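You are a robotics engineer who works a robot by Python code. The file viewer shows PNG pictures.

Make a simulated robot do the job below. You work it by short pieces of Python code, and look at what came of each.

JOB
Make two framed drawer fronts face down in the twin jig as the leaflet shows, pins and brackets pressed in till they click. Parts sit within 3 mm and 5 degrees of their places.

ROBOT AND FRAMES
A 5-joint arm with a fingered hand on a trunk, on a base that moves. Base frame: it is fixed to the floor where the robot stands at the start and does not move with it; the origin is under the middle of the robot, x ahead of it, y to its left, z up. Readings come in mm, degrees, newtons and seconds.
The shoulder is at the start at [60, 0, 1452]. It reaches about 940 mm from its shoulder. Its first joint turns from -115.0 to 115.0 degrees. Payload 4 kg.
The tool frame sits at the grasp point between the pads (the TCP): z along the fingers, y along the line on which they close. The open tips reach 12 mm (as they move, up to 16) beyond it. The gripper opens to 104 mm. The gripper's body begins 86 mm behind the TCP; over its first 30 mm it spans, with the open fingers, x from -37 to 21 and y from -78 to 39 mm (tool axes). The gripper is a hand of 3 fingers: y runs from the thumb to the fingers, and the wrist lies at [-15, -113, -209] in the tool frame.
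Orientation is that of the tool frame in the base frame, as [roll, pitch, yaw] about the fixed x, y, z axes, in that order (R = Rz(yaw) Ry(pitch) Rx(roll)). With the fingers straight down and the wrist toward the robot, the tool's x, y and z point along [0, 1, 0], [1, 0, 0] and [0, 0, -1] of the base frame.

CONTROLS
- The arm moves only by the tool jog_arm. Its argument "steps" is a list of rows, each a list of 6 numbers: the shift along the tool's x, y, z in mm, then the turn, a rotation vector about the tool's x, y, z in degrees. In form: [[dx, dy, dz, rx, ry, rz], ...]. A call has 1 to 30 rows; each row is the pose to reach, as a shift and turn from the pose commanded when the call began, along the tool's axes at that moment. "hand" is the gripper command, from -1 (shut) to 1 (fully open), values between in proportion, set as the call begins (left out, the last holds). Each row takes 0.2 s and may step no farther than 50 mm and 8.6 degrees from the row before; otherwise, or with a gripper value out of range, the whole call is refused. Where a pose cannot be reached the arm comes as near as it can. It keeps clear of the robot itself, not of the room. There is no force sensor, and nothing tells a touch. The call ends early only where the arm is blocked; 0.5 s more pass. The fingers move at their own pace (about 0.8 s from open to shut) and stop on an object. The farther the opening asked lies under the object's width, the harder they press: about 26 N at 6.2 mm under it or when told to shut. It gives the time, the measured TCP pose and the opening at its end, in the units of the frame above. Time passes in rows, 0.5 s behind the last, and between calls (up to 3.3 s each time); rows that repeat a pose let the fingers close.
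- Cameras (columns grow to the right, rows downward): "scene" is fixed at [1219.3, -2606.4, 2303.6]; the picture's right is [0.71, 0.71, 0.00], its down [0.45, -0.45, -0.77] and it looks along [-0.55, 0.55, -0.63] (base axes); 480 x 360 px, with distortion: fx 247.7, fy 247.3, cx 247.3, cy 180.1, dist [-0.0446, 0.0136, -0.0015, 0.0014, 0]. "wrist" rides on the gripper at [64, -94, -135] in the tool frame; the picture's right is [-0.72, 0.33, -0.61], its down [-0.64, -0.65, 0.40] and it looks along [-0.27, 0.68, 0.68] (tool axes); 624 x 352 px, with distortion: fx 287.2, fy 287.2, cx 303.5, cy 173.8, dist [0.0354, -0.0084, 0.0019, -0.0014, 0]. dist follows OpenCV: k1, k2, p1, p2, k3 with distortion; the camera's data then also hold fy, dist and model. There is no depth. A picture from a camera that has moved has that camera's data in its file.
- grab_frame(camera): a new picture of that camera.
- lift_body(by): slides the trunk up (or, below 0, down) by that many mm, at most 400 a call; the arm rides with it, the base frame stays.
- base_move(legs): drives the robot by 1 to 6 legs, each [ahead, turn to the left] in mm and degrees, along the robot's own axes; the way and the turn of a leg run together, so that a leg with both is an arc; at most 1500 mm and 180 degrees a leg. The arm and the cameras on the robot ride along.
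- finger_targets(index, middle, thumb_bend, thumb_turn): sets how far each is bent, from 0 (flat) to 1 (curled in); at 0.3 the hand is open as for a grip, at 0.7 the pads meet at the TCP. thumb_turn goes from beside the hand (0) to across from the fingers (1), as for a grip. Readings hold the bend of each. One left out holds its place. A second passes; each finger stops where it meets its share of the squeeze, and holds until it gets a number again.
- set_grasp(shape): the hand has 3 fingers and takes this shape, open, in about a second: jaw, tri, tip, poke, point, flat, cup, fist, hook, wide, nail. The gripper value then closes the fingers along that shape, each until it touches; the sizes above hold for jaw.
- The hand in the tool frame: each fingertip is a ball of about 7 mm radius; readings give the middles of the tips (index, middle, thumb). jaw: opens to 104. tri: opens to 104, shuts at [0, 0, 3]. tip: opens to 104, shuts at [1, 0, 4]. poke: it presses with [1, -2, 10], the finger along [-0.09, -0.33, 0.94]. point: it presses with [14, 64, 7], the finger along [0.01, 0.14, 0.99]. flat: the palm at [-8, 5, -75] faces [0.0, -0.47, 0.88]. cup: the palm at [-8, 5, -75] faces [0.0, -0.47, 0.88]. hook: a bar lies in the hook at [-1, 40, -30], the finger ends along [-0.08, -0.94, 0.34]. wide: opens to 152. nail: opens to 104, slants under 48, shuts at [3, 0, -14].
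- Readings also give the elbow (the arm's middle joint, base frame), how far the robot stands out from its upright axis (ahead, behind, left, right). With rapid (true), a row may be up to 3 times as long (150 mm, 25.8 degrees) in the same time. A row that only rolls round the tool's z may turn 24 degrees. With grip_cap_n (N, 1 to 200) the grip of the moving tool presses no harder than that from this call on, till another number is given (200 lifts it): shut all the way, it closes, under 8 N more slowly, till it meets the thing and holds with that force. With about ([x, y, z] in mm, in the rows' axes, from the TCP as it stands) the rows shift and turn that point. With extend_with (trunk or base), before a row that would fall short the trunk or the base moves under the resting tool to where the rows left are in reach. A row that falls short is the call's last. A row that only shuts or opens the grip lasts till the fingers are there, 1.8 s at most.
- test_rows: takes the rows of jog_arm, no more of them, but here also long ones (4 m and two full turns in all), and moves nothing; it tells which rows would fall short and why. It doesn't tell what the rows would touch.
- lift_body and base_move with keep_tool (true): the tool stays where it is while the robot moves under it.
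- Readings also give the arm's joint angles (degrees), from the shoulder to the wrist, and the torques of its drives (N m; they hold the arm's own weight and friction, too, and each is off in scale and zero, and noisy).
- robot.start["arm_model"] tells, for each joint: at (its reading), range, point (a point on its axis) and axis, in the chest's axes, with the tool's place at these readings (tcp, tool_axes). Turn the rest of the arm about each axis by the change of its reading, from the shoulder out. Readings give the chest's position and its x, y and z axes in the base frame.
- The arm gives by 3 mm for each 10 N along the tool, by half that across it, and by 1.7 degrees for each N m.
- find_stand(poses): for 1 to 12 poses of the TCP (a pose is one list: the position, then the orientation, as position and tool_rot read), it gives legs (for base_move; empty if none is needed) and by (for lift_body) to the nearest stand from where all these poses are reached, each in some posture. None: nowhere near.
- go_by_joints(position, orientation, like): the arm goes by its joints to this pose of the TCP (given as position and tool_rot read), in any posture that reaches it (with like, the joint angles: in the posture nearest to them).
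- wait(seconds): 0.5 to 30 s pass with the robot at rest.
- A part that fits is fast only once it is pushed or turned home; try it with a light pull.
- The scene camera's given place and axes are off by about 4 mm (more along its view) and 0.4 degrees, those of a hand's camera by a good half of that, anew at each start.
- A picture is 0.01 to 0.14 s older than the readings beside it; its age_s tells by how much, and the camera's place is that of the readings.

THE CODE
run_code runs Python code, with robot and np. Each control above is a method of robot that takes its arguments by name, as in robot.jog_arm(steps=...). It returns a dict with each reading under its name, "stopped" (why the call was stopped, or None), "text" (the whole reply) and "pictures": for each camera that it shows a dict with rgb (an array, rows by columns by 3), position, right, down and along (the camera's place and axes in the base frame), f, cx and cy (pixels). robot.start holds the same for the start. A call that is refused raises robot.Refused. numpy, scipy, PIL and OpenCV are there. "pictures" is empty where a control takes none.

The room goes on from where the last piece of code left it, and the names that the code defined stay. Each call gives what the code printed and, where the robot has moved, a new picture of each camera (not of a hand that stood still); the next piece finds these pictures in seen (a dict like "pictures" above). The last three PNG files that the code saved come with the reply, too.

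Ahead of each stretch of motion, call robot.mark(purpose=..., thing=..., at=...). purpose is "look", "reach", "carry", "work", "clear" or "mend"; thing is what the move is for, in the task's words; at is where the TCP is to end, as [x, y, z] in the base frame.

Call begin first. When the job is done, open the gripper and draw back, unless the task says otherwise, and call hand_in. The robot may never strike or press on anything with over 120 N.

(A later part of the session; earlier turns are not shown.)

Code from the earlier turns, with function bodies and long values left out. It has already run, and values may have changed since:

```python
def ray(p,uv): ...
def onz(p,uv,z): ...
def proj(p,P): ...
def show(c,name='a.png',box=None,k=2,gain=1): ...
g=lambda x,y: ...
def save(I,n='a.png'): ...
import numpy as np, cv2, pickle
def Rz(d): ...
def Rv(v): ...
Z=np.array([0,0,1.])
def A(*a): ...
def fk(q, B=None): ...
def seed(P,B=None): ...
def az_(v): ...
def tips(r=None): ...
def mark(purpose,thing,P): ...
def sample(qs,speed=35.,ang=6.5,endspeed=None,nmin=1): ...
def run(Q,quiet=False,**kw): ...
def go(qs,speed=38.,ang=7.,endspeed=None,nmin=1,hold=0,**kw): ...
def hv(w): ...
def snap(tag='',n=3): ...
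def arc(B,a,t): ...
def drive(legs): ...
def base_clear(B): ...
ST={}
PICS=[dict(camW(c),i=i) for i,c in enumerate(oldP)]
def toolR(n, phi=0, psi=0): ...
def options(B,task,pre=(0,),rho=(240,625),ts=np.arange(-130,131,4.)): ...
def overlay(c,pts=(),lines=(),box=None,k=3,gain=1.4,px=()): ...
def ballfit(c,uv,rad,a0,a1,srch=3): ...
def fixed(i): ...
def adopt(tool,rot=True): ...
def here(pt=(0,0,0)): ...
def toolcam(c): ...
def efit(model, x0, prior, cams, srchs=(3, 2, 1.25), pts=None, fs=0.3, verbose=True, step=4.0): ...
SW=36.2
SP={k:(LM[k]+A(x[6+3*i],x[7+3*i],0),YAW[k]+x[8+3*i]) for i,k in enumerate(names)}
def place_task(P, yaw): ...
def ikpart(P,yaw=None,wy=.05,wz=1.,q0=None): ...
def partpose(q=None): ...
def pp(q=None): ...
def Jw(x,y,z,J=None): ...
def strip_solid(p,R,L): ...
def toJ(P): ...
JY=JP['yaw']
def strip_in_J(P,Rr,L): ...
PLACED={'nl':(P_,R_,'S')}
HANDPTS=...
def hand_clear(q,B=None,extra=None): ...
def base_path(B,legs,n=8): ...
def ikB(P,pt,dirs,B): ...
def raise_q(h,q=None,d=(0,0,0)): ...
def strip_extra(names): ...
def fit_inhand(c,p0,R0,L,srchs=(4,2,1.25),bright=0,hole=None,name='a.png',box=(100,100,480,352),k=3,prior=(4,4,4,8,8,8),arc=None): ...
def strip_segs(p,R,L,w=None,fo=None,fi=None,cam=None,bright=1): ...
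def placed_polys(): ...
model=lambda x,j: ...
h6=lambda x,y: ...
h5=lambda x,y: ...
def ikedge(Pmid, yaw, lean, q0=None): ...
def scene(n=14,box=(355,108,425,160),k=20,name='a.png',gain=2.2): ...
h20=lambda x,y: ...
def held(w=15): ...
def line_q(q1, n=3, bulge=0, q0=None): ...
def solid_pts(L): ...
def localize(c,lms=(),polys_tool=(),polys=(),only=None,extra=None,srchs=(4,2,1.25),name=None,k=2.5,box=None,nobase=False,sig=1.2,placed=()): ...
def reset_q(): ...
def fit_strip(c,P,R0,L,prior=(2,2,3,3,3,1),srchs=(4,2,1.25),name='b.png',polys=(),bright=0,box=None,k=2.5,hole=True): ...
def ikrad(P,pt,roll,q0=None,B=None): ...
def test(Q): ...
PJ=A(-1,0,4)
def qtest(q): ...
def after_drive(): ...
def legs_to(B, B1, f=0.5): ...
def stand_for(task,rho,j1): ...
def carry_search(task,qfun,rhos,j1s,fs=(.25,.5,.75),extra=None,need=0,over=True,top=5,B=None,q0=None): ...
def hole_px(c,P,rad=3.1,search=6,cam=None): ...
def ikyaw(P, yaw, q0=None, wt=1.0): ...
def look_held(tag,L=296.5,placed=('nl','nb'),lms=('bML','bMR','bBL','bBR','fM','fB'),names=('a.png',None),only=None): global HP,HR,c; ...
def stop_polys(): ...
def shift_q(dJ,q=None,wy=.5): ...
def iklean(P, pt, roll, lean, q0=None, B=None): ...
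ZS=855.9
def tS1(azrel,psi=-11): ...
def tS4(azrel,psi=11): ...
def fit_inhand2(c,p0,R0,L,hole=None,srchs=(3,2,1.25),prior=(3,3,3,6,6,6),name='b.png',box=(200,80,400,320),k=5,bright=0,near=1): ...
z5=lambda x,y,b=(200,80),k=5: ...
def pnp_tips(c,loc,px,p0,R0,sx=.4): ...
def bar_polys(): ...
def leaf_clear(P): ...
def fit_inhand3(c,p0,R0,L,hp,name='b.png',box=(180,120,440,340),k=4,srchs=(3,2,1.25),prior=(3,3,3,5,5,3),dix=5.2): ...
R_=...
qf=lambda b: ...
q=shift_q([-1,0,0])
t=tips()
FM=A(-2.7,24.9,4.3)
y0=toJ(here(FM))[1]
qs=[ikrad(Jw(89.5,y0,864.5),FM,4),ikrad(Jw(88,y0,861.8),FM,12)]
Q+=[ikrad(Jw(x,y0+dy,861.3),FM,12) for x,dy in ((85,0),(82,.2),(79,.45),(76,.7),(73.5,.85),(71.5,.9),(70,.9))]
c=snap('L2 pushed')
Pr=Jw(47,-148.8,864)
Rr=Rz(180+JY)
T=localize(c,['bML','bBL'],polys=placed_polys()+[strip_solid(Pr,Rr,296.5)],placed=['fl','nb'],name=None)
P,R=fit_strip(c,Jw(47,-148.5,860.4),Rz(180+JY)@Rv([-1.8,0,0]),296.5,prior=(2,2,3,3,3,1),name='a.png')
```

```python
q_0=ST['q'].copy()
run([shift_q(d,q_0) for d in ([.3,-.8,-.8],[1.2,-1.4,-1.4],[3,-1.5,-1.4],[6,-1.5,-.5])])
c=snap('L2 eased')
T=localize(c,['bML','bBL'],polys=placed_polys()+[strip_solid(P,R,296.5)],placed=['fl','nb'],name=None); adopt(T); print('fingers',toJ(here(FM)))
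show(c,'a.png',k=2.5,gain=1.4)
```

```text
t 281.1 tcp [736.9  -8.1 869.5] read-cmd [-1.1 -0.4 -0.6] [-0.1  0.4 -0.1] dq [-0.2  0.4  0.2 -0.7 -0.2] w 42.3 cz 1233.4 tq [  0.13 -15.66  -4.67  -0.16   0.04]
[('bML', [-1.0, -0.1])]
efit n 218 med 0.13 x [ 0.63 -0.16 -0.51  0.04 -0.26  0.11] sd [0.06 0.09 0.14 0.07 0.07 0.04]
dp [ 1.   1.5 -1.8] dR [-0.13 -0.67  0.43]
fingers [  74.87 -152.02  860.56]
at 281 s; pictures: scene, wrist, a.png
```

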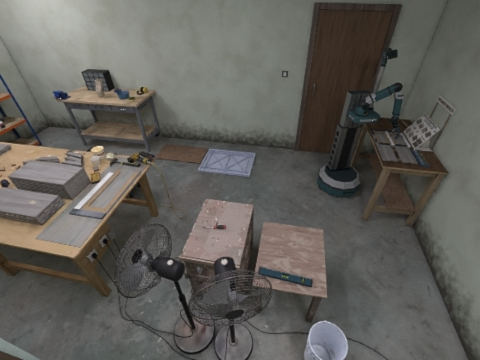

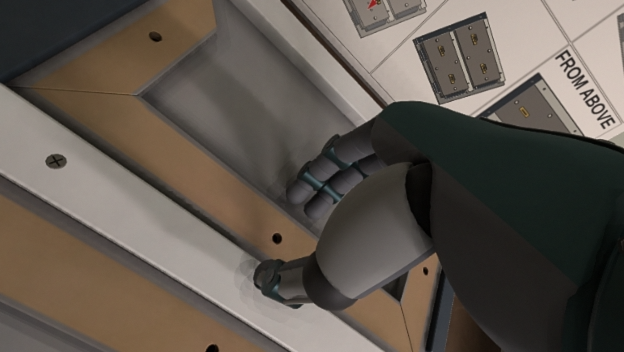

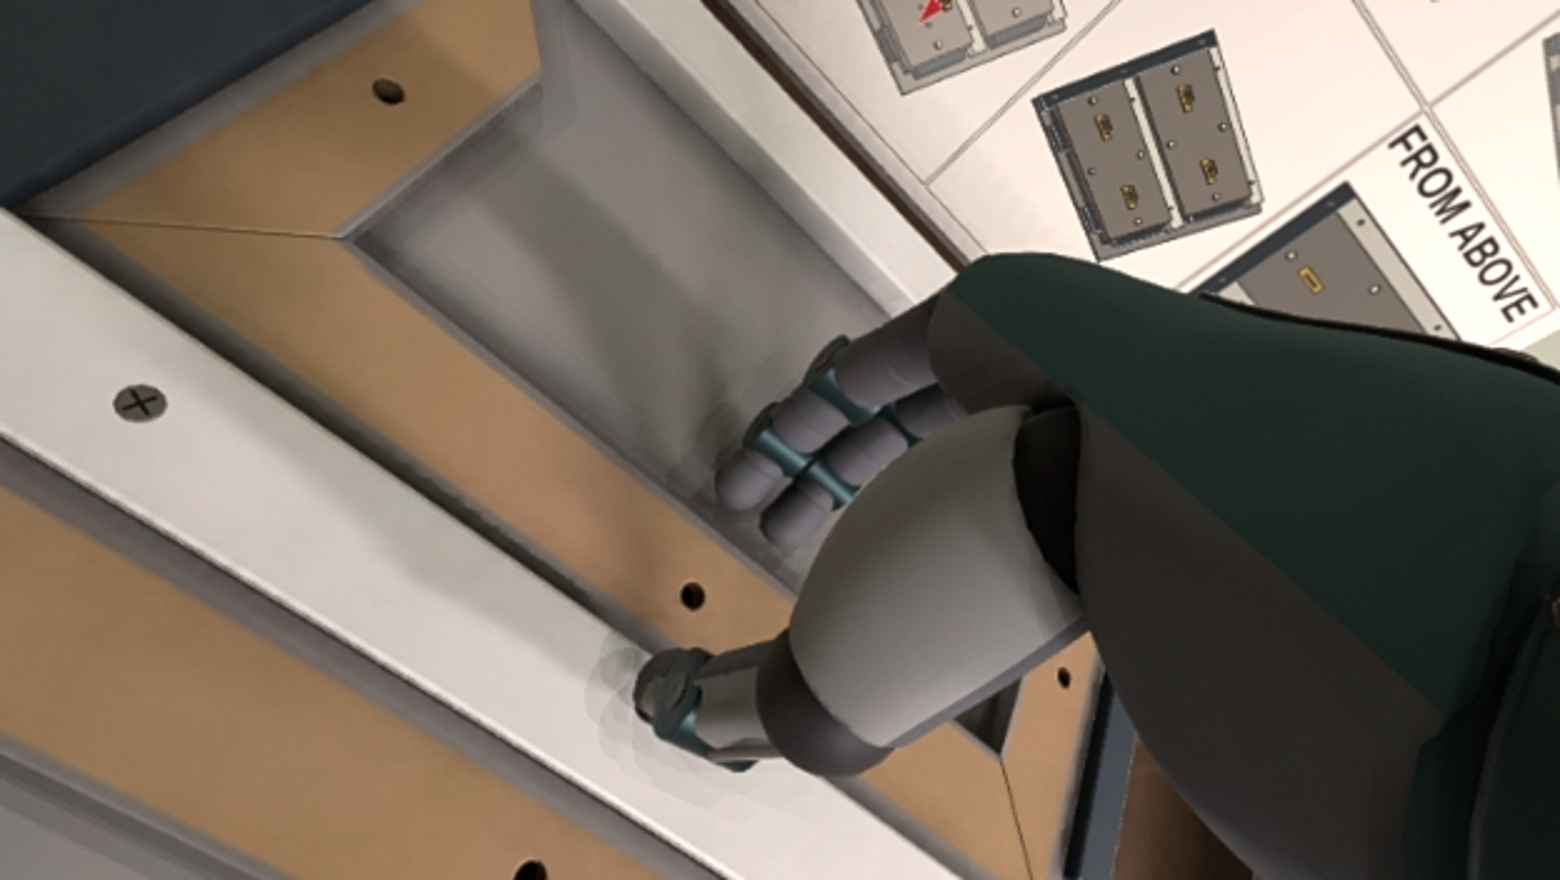

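```python
for k,P_ in (('fl',PLACED['fl'][0]),('fr',PLACED['fr'][0]),('ff',Jw(47,-149,ZS))): print(k,toJ(hole_px(c,P_)).round(2))
Pff=hole_px(c,Jw(47,-149,ZS))
PLACED['ff']=(Jw(47,toJ(Pff)[1],ZS),Rz(180+JY),'L'); SP.pop('L2')
G4=A(*SP['L4'][0][:2],848.3); n4=SP['L4'][1]
task=(G4-toolR(n4)@PJ,toolR(n4))
qf=lambda b: ikrad(G4+Z*52,PJ,-1,q0=seed(G4,b),B=b)
qb=shift_q([5,0,40])
out=carry_search(task,qf,[580,600,615,625],[-70,-80,-88,-94,-99],over=False,need=10,q0=qb,top=8)
for o in out[:6]: print(o[5],round(base_clear(o[4])))
```

```text
fl [101.94 -18.26 855.9 ]
fr [ 103.05 -279.45  855.9 ]
ff [  47.65 -148.66  855.9 ]
6778 rho 625 j1 -94 legs [[-189.8, -39.9], [-63.3, 27.3]] B [285. 274. -82.] clear -98 off 0 len 1127
6875 rho 625 j1 -99 legs [[-190.5, -41.0], [-63.5, 23.5]] B [290. 274. -87.] clear -101 off 0 len 1122
6923 rho 625 j1 -99 legs [[-126.2, -36.6], [-126.2, 19.0]] B [290. 274. -87.] clear -102 off 0 len 1136
6973 rho 625 j1 -99 legs [[-62.7, -32.2], [-188.2, 14.7]] B [290. 274. -87.] clear -103 off 0 len 1150
7072 rho 625 j1 -94 legs [[-125.9, -36.8], [-125.9, 24.2]] B [285. 274. -82.] clear -104 off 0 len 1173
7083 rho 615 j1 -99 legs [[-63.5, -36.7], [-190.6, 19.1]] B [300. 277. -87.] clear -103 off 0 len 1244
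7446 rho 625 j1 -94 legs [[-62.7, -33.6], [-188.0, 21.0]] B [285. 274. -82.] clear -110 off 0 len 1218
7581 rho 615 j1 -94 legs [[-63.5, -38.1], [-190.4, 25.5]] B [295. 276. -82.] clear -111 off 0 len 1313
[-94.01  69.25  62.29  10.47  -0.  ] 31
[-99.01  69.25  62.29  10.47  -0.  ] 36
[-99.01  69.25  62.29  10.47  -0.  ] 36
[-99.01  69.25  62.29  10.47  -0.  ] 36
[-94.01  69.25  62.29  10.47  -0.  ] 31
[-99.01  67.54  65.97   8.5   -0.  ] 31
at 281 s; pictures: none, as the robot has not moved
```

```python
res=[]
for rho in (615,625):
  for j1 in (-88,-94,-99):
    B1=stand_for(task,rho,j1)
    q1=ikrad(G4+Z*52,PJ,-1,q0=seed(G4,B1),B=B1)
    for f in (0.0,.15,.3,.5):
        lg=legs_to(ST['B'],B1,f)
        if lg is None: continue
        Bs=base_path(ST['B'],lg,6); bc=min(base_clear(b) for b in Bs[1:])
        for jm in (-70,-80,-90,j1):
            qm=qb.copy(); qm[0]=jm
            path=[(qb+(qm-qb)*t,Bs[0]) for t in np.linspace(0,1,5)]+[(qm,b) for b in Bs]+[(qm+(q1-qm)*t,Bs[-1]) for t in np.linspace(0,1,8)]
            Pp=np.array([fk(q,b)[0] for q,b in path]); cl=min(hand_clear(q,b) for q,b in path)
            res.append((np.linalg.norm(np.diff(Pp,axis=0),axis=1).sum()+.3*sum(abs(a)+3*abs(t) for a,t in lg),rho,j1,f,jm,cl,bc,lg,B1))
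res.sort(key=lambda r:r[0])
for r in res[:8]: print(round(r[0]),r[1:5],round(r[5]),round(r[6]),np.round(r[7],1).tolist(),r[8].round())
```

```text
1006 (625, -99, 0.5, -80) 3 29 [[-126.2, -36.6], [-126.2, 19.0]] [ 290.  274.  -87. 1233.]
1014 (625, -99, 0.5, -70) -15 29 [[-126.2, -36.6], [-126.2, 19.0]] [ 290.  274.  -87. 1233.]
1022 (625, -99, 0.5, -90) 24 29 [[-126.2, -36.6], [-126.2, 19.0]] [ 290.  274.  -87. 1233.]
1024 (625, -94, 0.5, -70) 3 29 [[-125.9, -36.8], [-125.9, 24.2]] [ 285.  274.  -82. 1233.]
1026 (625, -94, 0.5, -80) 24 29 [[-125.9, -36.8], [-125.9, 24.2]] [ 285.  274.  -82. 1233.]
1041 (625, -99, 0.3, -80) 3 36 [[-75.4, -33.1], [-175.9, 15.5]] [ 290.  274.  -87. 1233.]
1041 (625, -99, 0.3, -70) -15 36 [[-75.4, -33.1], [-175.9, 15.5]] [ 290.  274.  -87. 1233.]
1043 (625, -88, 0.5, -70) 10 10 [[-125.4, -36.9], [-125.4, 30.4]] [ 279.  273.  -76. 1233.]
at 281 s; pictures: none, as the robot has not moved
```

```python
B1=stand_for(task,622,-95); legs=legs_to(ST['B'],B1,.5); print(legs,base_clear(B1))
q_0=ST['q'].copy()
qm=ikrad(here(FM)+A(8,0,48),FM,3); qm[0]=-83
mark('clear','far front frame strip',fk(qm)[0])
go([shift_q([3,0,14]),(shift_q([5,0,40])*2+qm)/3,qm],speed=35,hand=hv(50))
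mark('reach','last long frame strip',G4)
drive(legs); after_drive()
q1=ikrad(G4+Z*42,PJ,-1); Q=sample(line_q(q1,3),speed=42); print(min(hand_clear(q) for q in Q), min(leaf_clear(HANDPTS@fk(q)[1].T+fk(q)[0]) for q in Q)); test(Q)
```

```text
[(np.float64(-126.47261158345934), np.float64(-38.07356472432172)), (np.float64(-126.47261158345934), np.float64(24.493840034344906))] 35.14249220369186
t 282.9 tcp [726.8  91.9 913.9] read-cmd [-1.3  0.4 -0.3] [-0.1  0.5  0.2] dq [-0.2  0.3  0.2 -0.6 -0.3] w 48.4 cz 1233.4 tq [ -0.26 -13.99  -4.9   -0.3    0.12]
base [ 289.1  275.7  -83.1 1232.3] off [-0.1  1.  -0.4 -1.1]
t 286.6 tcp [735.3 231.9 912.9] read-cmd [-1.7 -0.3 -0.2] [-0.   0.7  0.1] dq [-0.3  0.4  0.2 -0.6 -0.2] w 48.4 cz 1232.3 tq [ -0.16 -14.43  -4.53  -0.4    0.08]
30.30121843874872 32.89717352947421
every row is in reach
fingertips at the last pose, as now bent (base frame): [[639.0, 915.0, 892.0], [651.0, 903.0, 892.0], [599.0, 865.0, 892.0]]
at 287 s; pictures: scene, wrist
```

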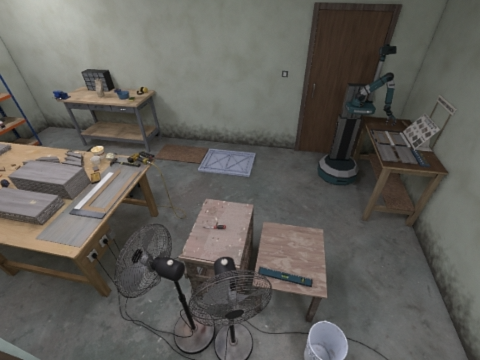

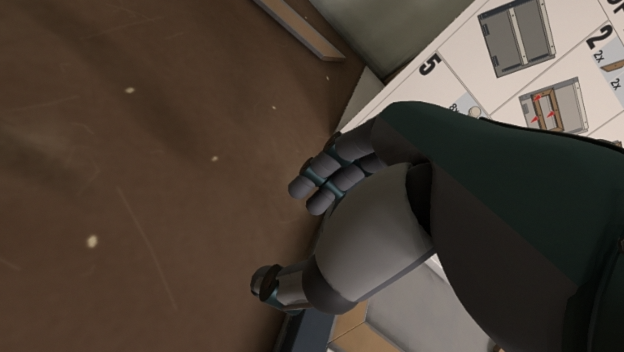

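```python
run(Q)
c=snap('over L4')
T=localize(c,['L4','scrB','cr1'],extra=strip_extra(['L4']),only=['none'],name='a.png',srchs=(7,3,1.25)); adopt(T)
P,R=fit_strip(c,SP['L4'][0],Rz(SP['L4'][1]),296.5,prior=(3,3,.3,.3,.3,3),name=None); print(P,az_(R[:,0]))
q=ikrad(A(P[0],P[1],848.3),PJ,-1); print(q,az_(fk(q)[1][:,1]))
```

```text
t 289.4 tcp [1010.4  390.1  894.6] read-cmd [-1.2  3.   0.3] [ 0.2  0.4 -0.1] dq [-0.4 -0.2  0.7 -0.8 -0.1] w 48.4 cz 1232.3 tq [  0.01 -24.09  -9.22  -0.55   0.1 ]
[('L4', [-0.7, -0.1]), ('scrB', [-0.7, 0.8])]
efit n 292 med 0.14 x [-0.33  0.51  1.34 -0.12  0.    0.07] sd [0.11 0.21 0.21 0.08 0.12 0.05]
dp [-1.   3.4  0.9] dR [-0.11 -0.25  0.34]
efit n 306 med 0.12 x [ 0.08  0.07 -0.16 -0.1   0.11 -0.05] sd [0.07 0.12 0.15 0.1  0.19 0.06]
hole J [333.5  239.68 850.84] yaw J 11.17 tilt (x up, y up) [-0.1 -0.1]
corners in jig frame [[322.6, 388.6, 850.6], [294.0, 346.1, 850.7], [337.4, 126.2, 851.1], [380.0, 97.7, 851.1]]
[1011.96  386.14  850.84] 12.295375334479331
[-95.07  75.9   58.14   8.18   0.25] 12.125890404997488
at 289 s; pictures: scene, wrist, a.png
```

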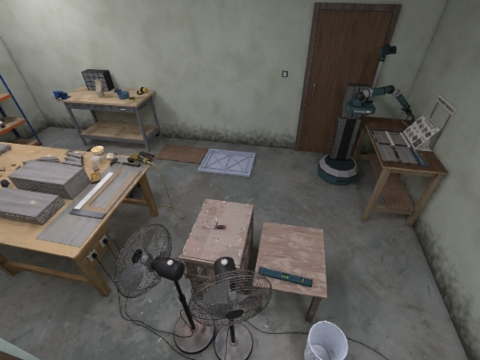

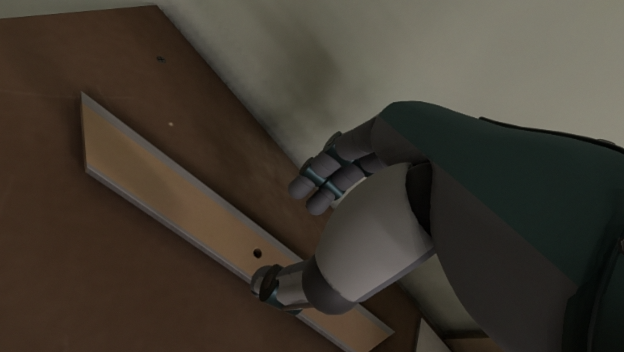

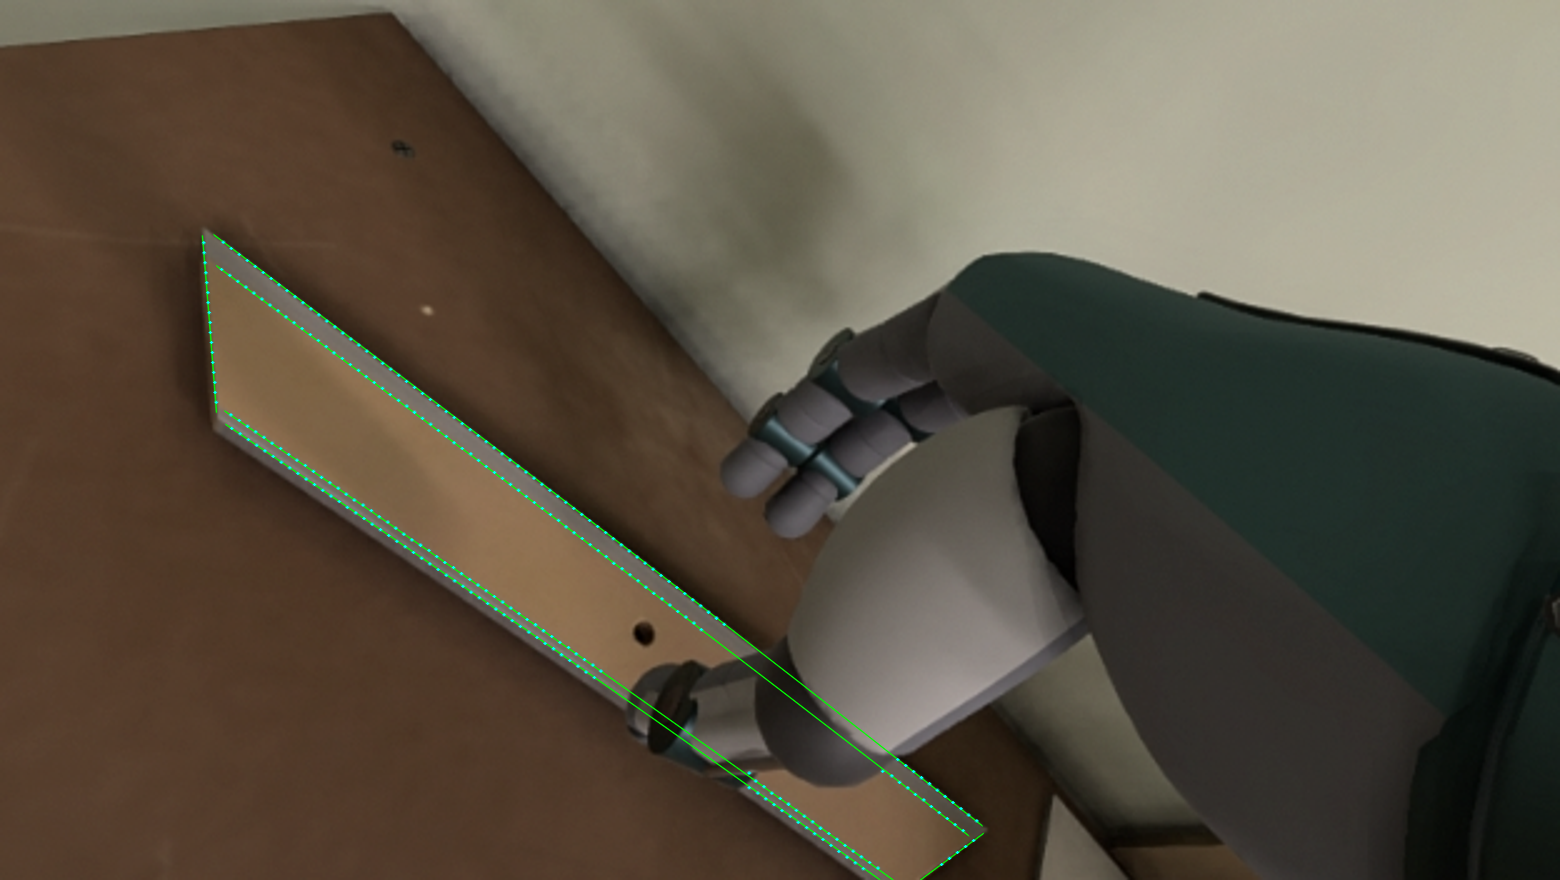

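```python
G4=A(1011.95,386.14,848.3)
qs=[ikrad(G4+Z*h,PJ,-1) for h in (24,10,0)]
go(qs,speed=18,endspeed=2.5)
c=snap('at L4'); T=localize(c,['L4','scrB'],extra=strip_extra(['L4']),only=['none'],name=None,srchs=(4,2,1.25)); p,R=T; pj=p+R@PJ; print('PJ at',pj)
assert np.linalg.norm(pj[:2]-G4[:2])<2 and pj[2]<850.6
run([ST['q']]*11,hand=-1,grip_cap_n=6); held()
mark('carry','last long frame strip to the far bay',Jw(143,-149,868))
go([raise_q(h) for h in (6,18,36)],speed=12,endspeed=5); held(); print(tips())
c=snap('L4 lifted')
HP=A(-1.3,-4.5,3.); HR=fk(ST['q'])[1].T@Rz(12.3)
HP,HR=fit_inhand(c,HP,HR,296.5,name='a.png',box=(0,0,624,352),k=2.5,hole=(287,240)); print(HP); pp()
```

```text
t 291.2 tcp [1010.5  385.3  850.9] read-cmd [-1.2 -1.8 -1.4] [ 0.1  0.2 -0. ] dq [-0.3 -0.3  0.7 -0.3 -0. ] w 48.7 cz 1233.7 tq [ -0.07 -21.36  -8.7   -0.25   0.07]
[('L4', [-0.6, 2.0])]
efit n 334 med 0.12 x [0.18 1.03 1.4  0.01 0.11 0.06] sd [0.07 0.11 0.11 0.06 0.1  0.05]
PJ at [1011.58  385.65  849.64]
t 294.6 tcp [1010.4  385.5  851.1] read-cmd [-1.3 -1.6 -1.2] [ 0.1  0.3 -0. ] dq [-0.4 -0.2  0.6 -0.1  0.1] w 30.0 cz 1233.6 tq [ -0.06 -21.92  -8.43  -0.36   0.07]
t 295.9 tcp [1012.2  386.3  886.2] read-cmd [ 0.6 -0.8 -2.1] [ 0.2  0.2 -0. ] dq [-0.4 -0.   0.4 -0.4  0.1] w 30.0 cz 1233.6 tq [  0.11 -23.61 -10.26  -0.44   0.08]
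[[  5.4  19.6   4.1]
 [-10.6  20.2   4.2]
 [  0.2 -27.2   3.3]]
efit n 329 med 0.13 x [ 1.38  0.99 -1.14 -0.12  0.86 -0.37] sd [0.14 0.14 0.22 0.13 0.19 0.09]
hole [287.  237.2] res [ 0.12 -0.76]
tips in strip [array([23.1,  5.4, -1.5]), array([-23.6,   0. ,  -2.2])]
[ 0.08 -3.51  1.86]
part [1008.3  386.5  886.4] yaw 11.93 tilt (x up, y up) [-0.9 -0.1]
at 296 s; pictures: scene, wrist, a.png
```

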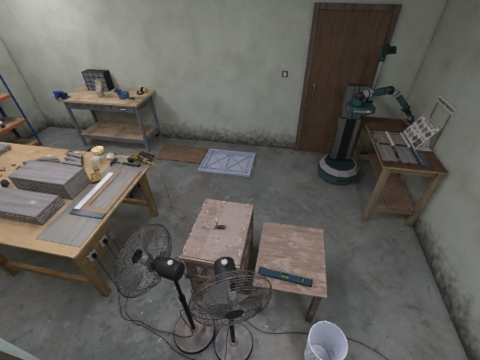

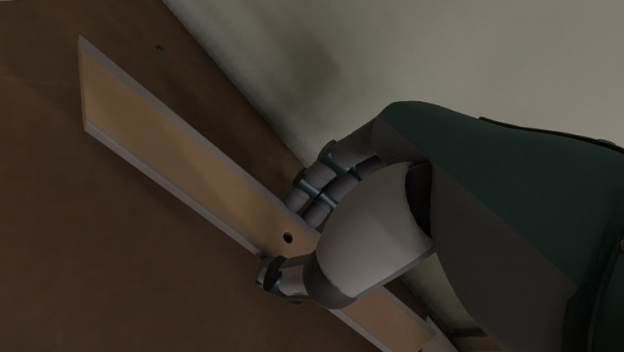

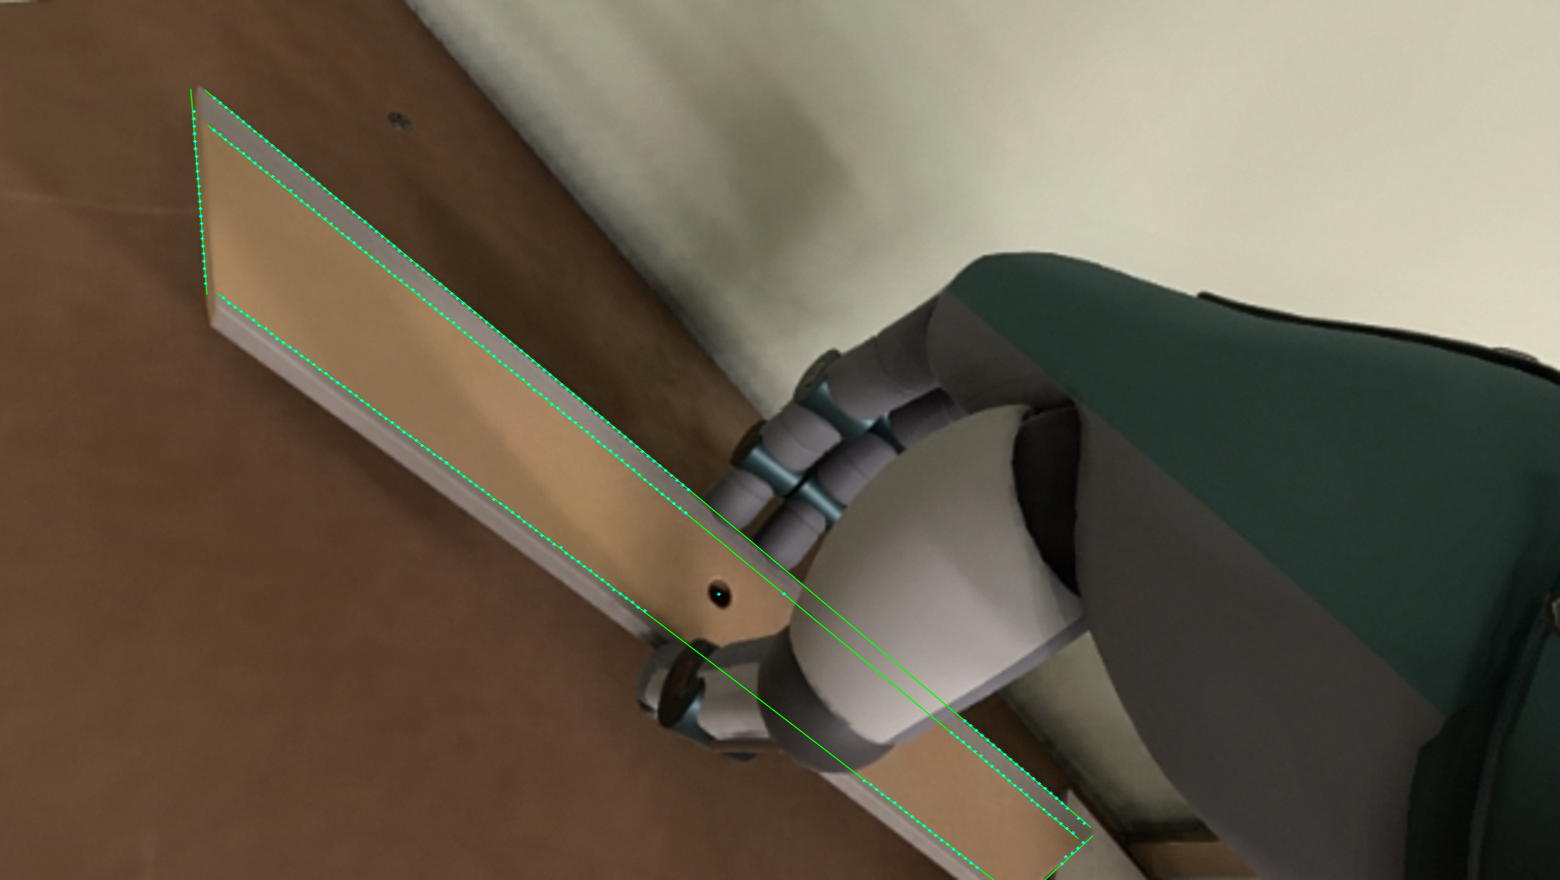

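```python
HP=A(-.7,-3.8,2.2)
Pt=Jw(143,-148.8,888); task=place_task(Pt,JY)
qf=lambda b: ikB(Pt,HP,[(HR[:,2],Z,1.)],b)
ex=solid_pts(296.5)
out=carry_search(task,qf,[390,410,430,450],[-85,-90,-95,-99],extra=ex,need=5,top=8)
o=out[0]
for o in out[:4]:
  for dj in (0,-3,-5):
    q1=o[5]; qs=line_q(q1,3); qs=[q+A(dj*np.sin(np.pi*t),0,0,0,0) for q,t in zip(qs,(.25,.5,.75,1))]; Q=sample(qs,speed=28)
    print(o[1],o[2],dj,round(min(leaf_clear(ex@fk(q)[1].T+fk(q)[0]) for q in Q)),Q[:,0].min().round(1))
```

```text
634 rho 390 j1 -85 legs [[62.8, -0.8], [188.4, 0.4]] B [317.  26. -84.] clear 6 off 0 len 507
634 rho 390 j1 -85 legs [[125.6, -0.9], [125.6, 0.5]] B [317.  26. -84.] clear 6 off 0 len 507
635 rho 390 j1 -85 legs [[188.4, -1.0], [62.8, 0.6]] B [317.  26. -84.] clear 6 off 0 len 507
645 rho 410 j1 -85 legs [[62.7, -10.0], [188.0, 9.5]] B [297.  25. -84.] clear 6 off 0 len 491
647 rho 410 j1 -90 legs [[62.6, -3.8], [187.7, -1.6]] B [302.  26. -89.] clear 6 off 0 len 514
647 rho 410 j1 -90 legs [[125.2, -5.2], [125.2, -0.3]] B [302.  26. -89.] clear 6 off 0 len 514
647 rho 410 j1 -85 legs [[125.3, -10.1], [125.3, 9.6]] B [297.  25. -84.] clear 6 off 0 len 493
651 rho 410 j1 -90 legs [[187.8, -6.5], [62.6, 1.1]] B [302.  26. -89.] clear 6 off 0 len 514
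390 -85 0 -33 -94.4
390 -85 -3 -8 -95.0
390 -85 -5 -1 -96.1
390 -85 0 -33 -94.4
390 -85 -3 -8 -95.0
390 -85 -5 -1 -96.1
390 -85 0 -33 -94.4
390 -85 -3 -8 -95.0
390 -85 -5 -1 -96.1
410 -85 0 -32 -94.3
410 -85 -3 -13 -95.0
410 -85 -5 -4 -96.1
at 296 s; pictures: none, as the robot has not moved
```

```python
out=carry_search(task,qf,[395,400],[-86,-88,-90],fs=(.5,),extra=ex,need=5,top=6)
o=[x for x in out if x[1]==400 and x[2]==-88][0]; q1=o[5]; legs=o[3]
qs=line_q(q1,4); 
for q,j in zip(qs,(-97,-99,-99,-95,q1[0])): q[0]=j
Q=sample(qs,speed=28); print([round(leaf_clear(ex@fk(q)[1].T+fk(q)[0])) for q in Q]); print([partpose(q)[0].round().tolist() for q in Q]); test(Q)
print([round(leaf_clear(np.r_[ex,HANDPTS]@fk(q1,b)[1].T+fk(q1,b)[0])) for b in base_path(ST['B'],legs,4)])
```

```text
636 rho 395 j1 -86 legs [[125.4, -2.2], [125.4, 0.8]] B [313.  26. -85.] clear 6 off 0 len 506
638 rho 400 j1 -86 legs [[125.3, -4.5], [125.3, 3.1]] B [308.  26. -85.] clear 6 off 0 len 502
642 rho 400 j1 -88 legs [[125.3, -2.5], [125.3, -0.9]] B [310.  26. -87.] clear 6 off 0 len 511
647 rho 395 j1 -88 legs [[125.5, -0.3], [125.5, -3.2]] B [315.  26. -87.] clear 6 off 0 len 516
657 rho 400 j1 -90 legs [[125.4, -0.6], [125.4, -4.8]] B [312.  26. -89.] clear 6 off 0 len 523
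667 rho 395 j1 -90 legs [[125.6, 1.7], [125.6, -7.1]] B [317.  26. -89.] clear 6 off 0 len 528
[36, 45, 57, 61, 54, 44, 25, 40, 55, 68, 77, 84, 89]
[[996.0, 391.0, 886.0], [974.0, 400.0, 887.0], [950.0, 411.0, 887.0], [924.0, 414.0, 887.0], [899.0, 407.0, 888.0], [875.0, 396.0, 888.0], [860.0, 374.0, 888.0], [848.0, 351.0, 888.0], [835.0, 328.0, 888.0], [824.0, 309.0, 889.0], [817.0, 296.0, 889.0], [812.0, 286.0, 889.0], [808.0, 278.0, 889.0]]
every row is in reach
fingertips at the last pose, as now bent (base frame): [[532.0, 701.0, 886.0], [542.0, 688.0, 886.0], [499.0, 667.0, 885.0]]
[57, 54, 51, 49, 48, 46, 44, 42, 41]
at 296 s; pictures: scene, wrist
```

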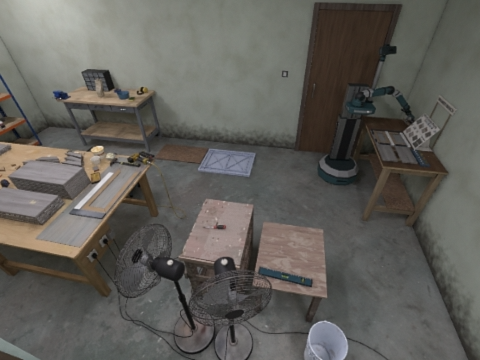

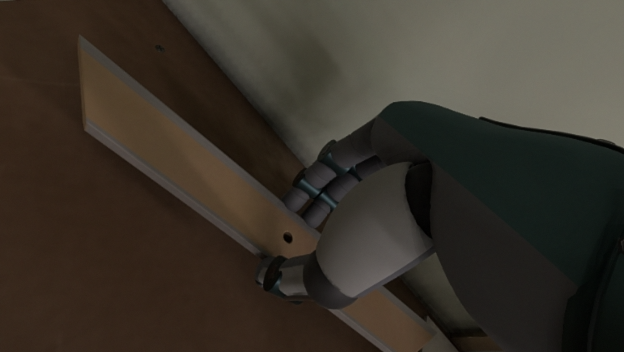

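```python
run(Q); held(); drive([(250.6,-3.4)] if np.linalg.norm(arc(ST['B'],250.6,-3.4)[:2]-o[4][:2])<1 else legs); held(); after_drive()
c=snap('L4 over bay')
def segs2(p,R,L,cam):
    # top face lines; for faces turned to the camera the lower edge instead of the upper one
    S=strip_segs(p,R,L,cam=cam,bright=0); f=lambda x,y,z=0:p+R@A(x,y,z); w=SW; h=L/2; out=S[:2]
    for (a,b,nr),s_ in zip([((w/2,-h+3),(w/2,h-3),A(1,0,0)),((w/2-2,h-2),(-w/2+1,h-w+1),A(-1,1,0)),((-w/2,h-w-2),(-w/2,-h+w+2),A(-1,0,0)),((-w/2+1,-h+w-1),(w/2-2,-h+2),A(-1,-1,0))],S[2:]):
        out.append((f(*a,-8.9),f(*b,-8.9),0) if (cam-f(*a))@(R@nr)>0 else s_)
    return out
def fit_inhand4(c,p0,R0,L,hole,name='b.png',srchs=(3,2,1.25),prior=(3,3,3,4,4,4)):
    tc=toolcam(c); model=lambda x,j:(tc,segs2(p0+x[:3],R0@Rv(x[3:]),L,tc['position']))
    hp=ballfit(c,np.array(hole,float),5.2,0,350,srch=2.5)[0]; hp=ballfit(c,hp,5.2,0,350,srch=1.5)[0]
    pts=lambda x:(proj(tc,p0+x[:3])[0]-hp)*2
    x=efit(model,np.zeros(6),prior,[tc],srchs,pts,step=3); p,R=p0+x[:3],R0@Rv(x[3:]); print('hole res',pts(x)/2,'tips',[(R.T@(a-p)).round(1) for a in tips(c['r'])[[0,2]]])
    if name: save(overlay(tc,lines=[[s_[0],s_[1]] for s_ in model(x,0)[1]],px=[m[2] for m in efit.M[0]]+[hp],k=2.5,gain=1.6),name)
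    return p,R
HP,HR=fit_inhand4(c,HP,HR,296.5,(287,237.2)); print(HP)
T=localize(c,['bML','bBL','fB'],polys_tool=[strip_solid(HP,HR,296.5)],polys=placed_polys(),placed=['fl','ff','fr'],name='a.png',srchs=(6,3,1.25)); adopt(T); pp(); P_,R_=partpose(); print(toJ(P_)); strip_in_J(P_,R_,296.5)
```

```text
t 299.0 tcp [813.1 278.3 890. ] read-cmd [ 1.2 -1.  -1.2] [-0.   0.1 -0. ] dq [-0.4  0.3  0.2 -0.7 -0.1] w 0.9 cz 1233.6 tq [  0.36 -16.5   -5.87  -0.37  -0.01]
Traceback (most recent call last):
  File "code197", line 1, in <module>
    run(Q); held(); drive([(250.6,-3.4)] if np.linalg.norm(arc(ST['B'],250.6,-3.4)[:2]-o[4][:2])<1 else legs); held(); after_drive()
            ~~~~^^
  File "code77", line 3, in held
    assert last['gripper_width']>w, 'lost it'
           ^^^^^^^^^^^^^^^^^^^^^^^
AssertionError: lost it
at 299 s; pictures: scene, wrist
```

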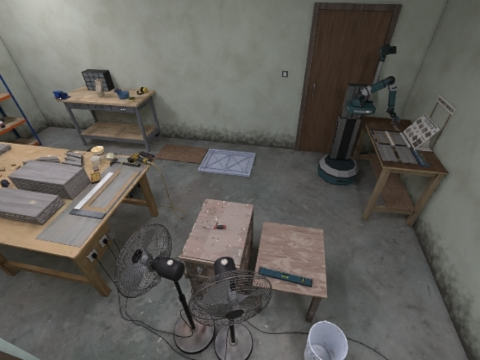

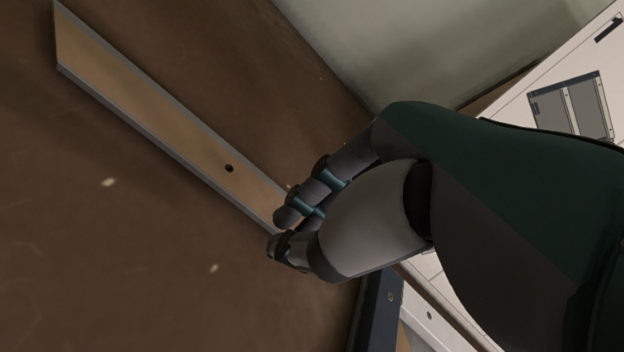

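```python
c=snap('L4 dropped'); show(c,'b.png',k=2.5,gain=1.7)
f_=fixed(c); P0=onz(f_,(229,168),850.9); a=onz(f_,(54,0),850.9); b=onz(f_,(56,62),850.9); e=onz(f_,(270,226),850.9); print(P0,a,b,e,az_(b-e)-90)
T=localize(c,['cr1','cr2','cr3','fB','bBL'],only=['fence','barB'],polys=[strip_solid(P0,Rz(az_(b-e)-90),296.5)],placed=[],name=None); adopt(T)
P,R=fit_strip(c,P0,Rz(az_(b-e)-90),296.5,prior=(5,5,5,5,5,5),name='a.png',bright=1,srchs=(6,3,1.25)); print(P,az_(R[:,0]))
```

```text
[847.29 327.92 850.9 ] [850.74 474.72 850.9 ] [818.7  437.65 850.9 ] [834.07 277.51 850.9 ] 5.481372498228069
[('cr1', [-0.6, -1.4]), ('cr2', [-0.4, -0.5]), ('bBL', [0.9, 0.4])]
efit n 28 med 0.26 x [ 0.39 -0.14 -0.65 -0.01  0.    0.09] sd [0.17 0.19 0.27 0.11 0.13 0.07]
dp [ 0.6  1.1 -0.6] dR [-0.11 -0.23  0.4 ]
efit n 381 med 0.08 x [ 0.49  0.22 -0.76 -0.11 -0.19 -0.31] sd [0.47 0.14 0.6  0.28 0.21 0.22]
hole J [168.21 184.92 850.14] yaw J 4.04 tilt (x up, y up) [ 0.2 -0.1]
corners in jig frame [[175.8, 334.1, 849.9], [142.3, 295.4, 849.9], [158.1, 71.9, 850.3], [196.7, 38.3, 850.5]]
[847.78 328.14 850.14] 5.1723311186570085
at 299 s; pictures: b.png, a.png
```

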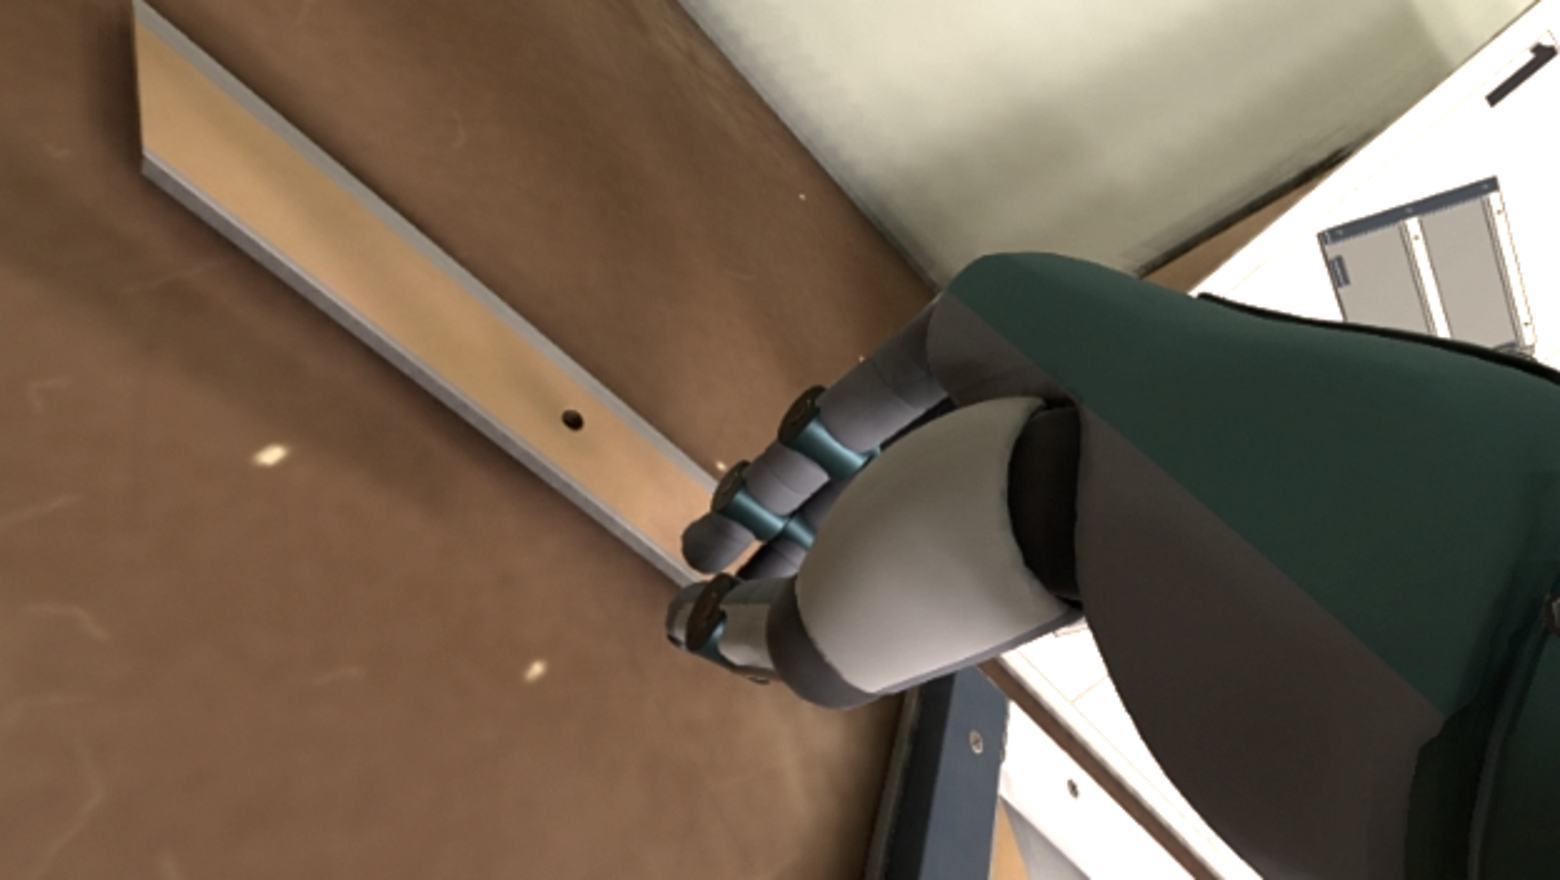

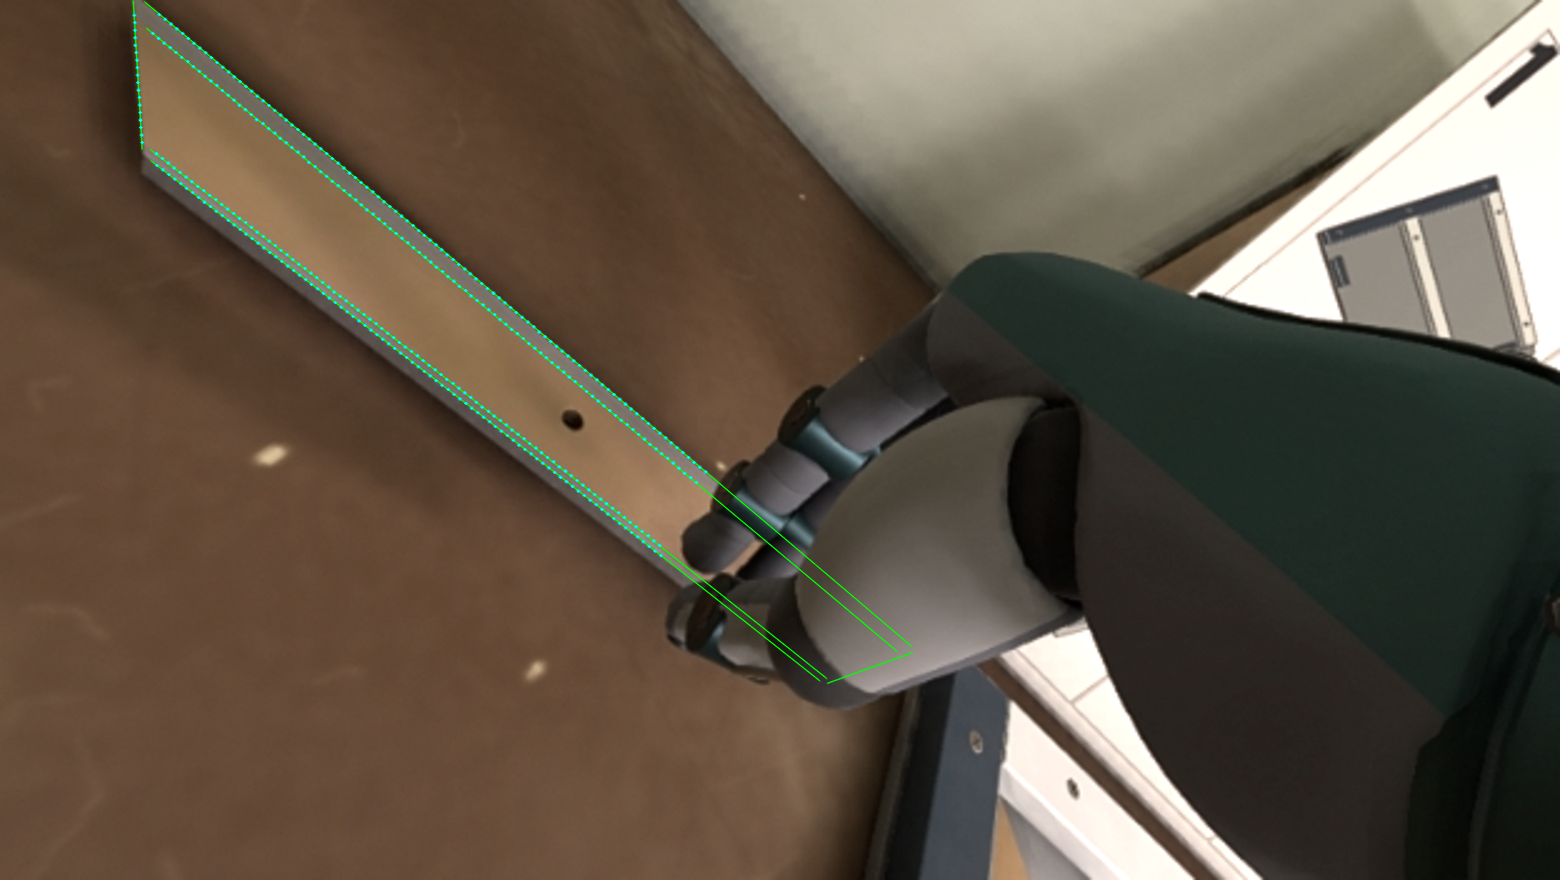

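```python
def onleaf(f_,uv):
    o_,d=ray(f_,uv); n=A(-.845,0,.535); return o_+d*((A(920,0,842)-o_)@n)/(d@n)
f_=fixed(c)
for uv in (g(1197,292),g(1400,120),g(1538,2),g(990,655),g(1220,878)): print(onleaf(f_,uv).round())
cc=[p for p in PICS if p['tag']=='L4 lifted'][-1]; show(cc,'a.png',box=(400,270,520,352),k=8,gain=2)
cc=[p for p in PICS if p['tag']=='over L4'][-1]; f2=fixed(cc)
for uv in (g(1054,795),g(1040,878),g(1135,878)): print('sheet',onz(f2,uv,842).round())
SP['L4']=(A(847.35,328.05,850.9),5.2)
G4=A(847.35,328.05,848.3); task=(G4-toolR(5.2)@PJ,toolR(5.2))
for o in sorted(options(ST['B'],task,rho=(300,625),ts=np.arange(-8,8.1,2)),key=lambda o:o[0])[:4]: print(np.round(o[2],1),o[1].round(),round(o[3]),round(o[4]),base_clear(o[1]).round())
```

```text
[1000.  199.  969.]
[1046.  200. 1041.]
[1074.  200. 1085.]
[919. 134. 840.]
[921. -32. 843.]
sheet [1109.  205.  842.]
sheet [1074.  205.  842.]
sheet [1115.  149.  842.]
[[-47.3  -6. ]] [ 286.  323.  -89. 1232.] 451 -94 12.0
at 299 s; pictures: a.png
```

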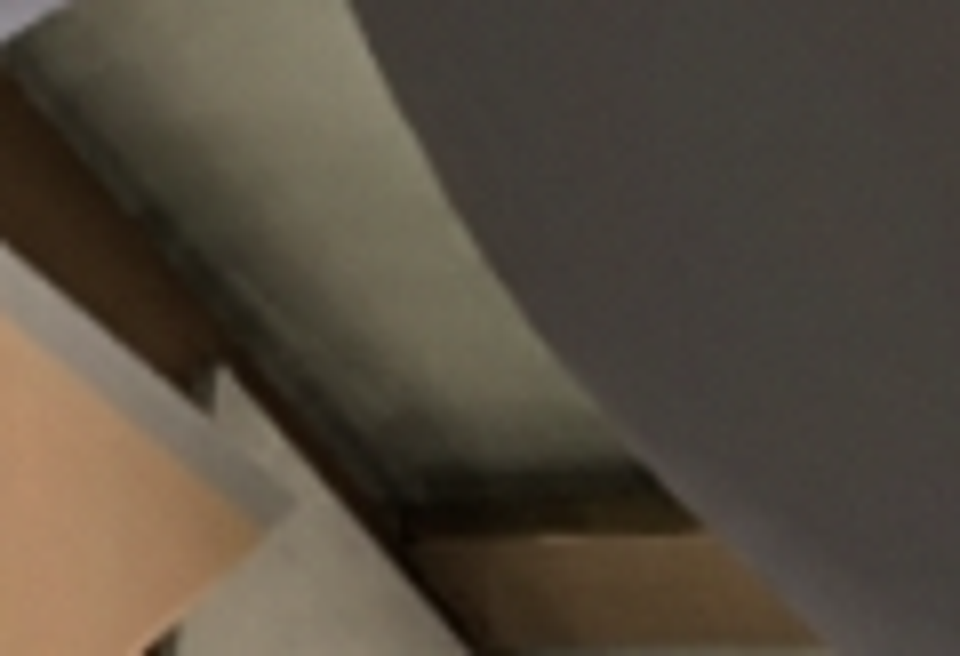

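```python
mark('mend','pick up the slipped long strip again',G4)
drive([(-47.3,-6)]); after_drive()
go([ikrad(G4+Z*26,PJ,-1)],speed=25,hand=hv(50),nmin=5)
c=snap('over L4 b')
T=localize(c,['cr1','cr2','cr3','fB','bBL'],extra=strip_extra(['L4']),only=['fence','barB'],name='a.png',srchs=(6,3,1.25)); adopt(T)
P,R=fit_strip(c,SP['L4'][0],Rz(SP['L4'][1]),296.5,prior=(3,3,.3,.3,.3,3),name=None,bright=1); print(P,az_(R[:,0]))
q=ikrad(A(P[0],P[1],848.3),PJ,-1); print(q,az_(fk(q)[1][:,1]))
```

```text
base [ 288.3  321.9  -89.1 1233.4] off [ 2.5 -1.  -0.   1.1]
t 300.4 tcp [807.9 270.3 889.9] read-cmd [-2.   1.9 -1. ] [-0.   0.2  0. ] dq [-0.3  0.3  0.1 -0.6 -0.2] w 0.0 cz 1233.4 tq [ -0.08 -17.05  -5.44  -0.49   0.1 ]
t 302.0 tcp [843.7 331.7 878. ] read-cmd [-3.5  2.7 -0.3] [0.1 0.5 0.1] dq [-0.3  0.2  0.  -0.2 -0.2] w 49.6 cz 1233.4 tq [ -0.04 -18.44  -5.98  -0.54   0.11]
[('cr2', [-1.5, 1.8])]
efit n 304 med 0.12 x [0.85 0.2  0.27 0.06 0.02 0.05] sd [0.08 0.11 0.15 0.07 0.11 0.04]
dp [-2.3  2.6 -0.5] dR [-0.08 -0.04  0.45]
efit n 405 med 0.12 x [-0.01 -0.11  0.03  0.04  0.02  0.02] sd [0.07 0.11 0.13 0.09 0.15 0.05]
hole J [167.76 184.74 850.93] yaw J 4.09 tilt (x up, y up) [-0.  0.]
corners in jig frame [[175.2, 333.9, 851.0], [141.7, 295.2, 851.0], [157.7, 71.7, 850.9], [196.4, 38.2, 850.8]]
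[847.34 327.94 850.93] 5.2224547387858715
[-94.12  56.94 105.64 -20.54   0.13] 5.382969728347859
at 302 s; pictures: scene, wrist, a.png
```

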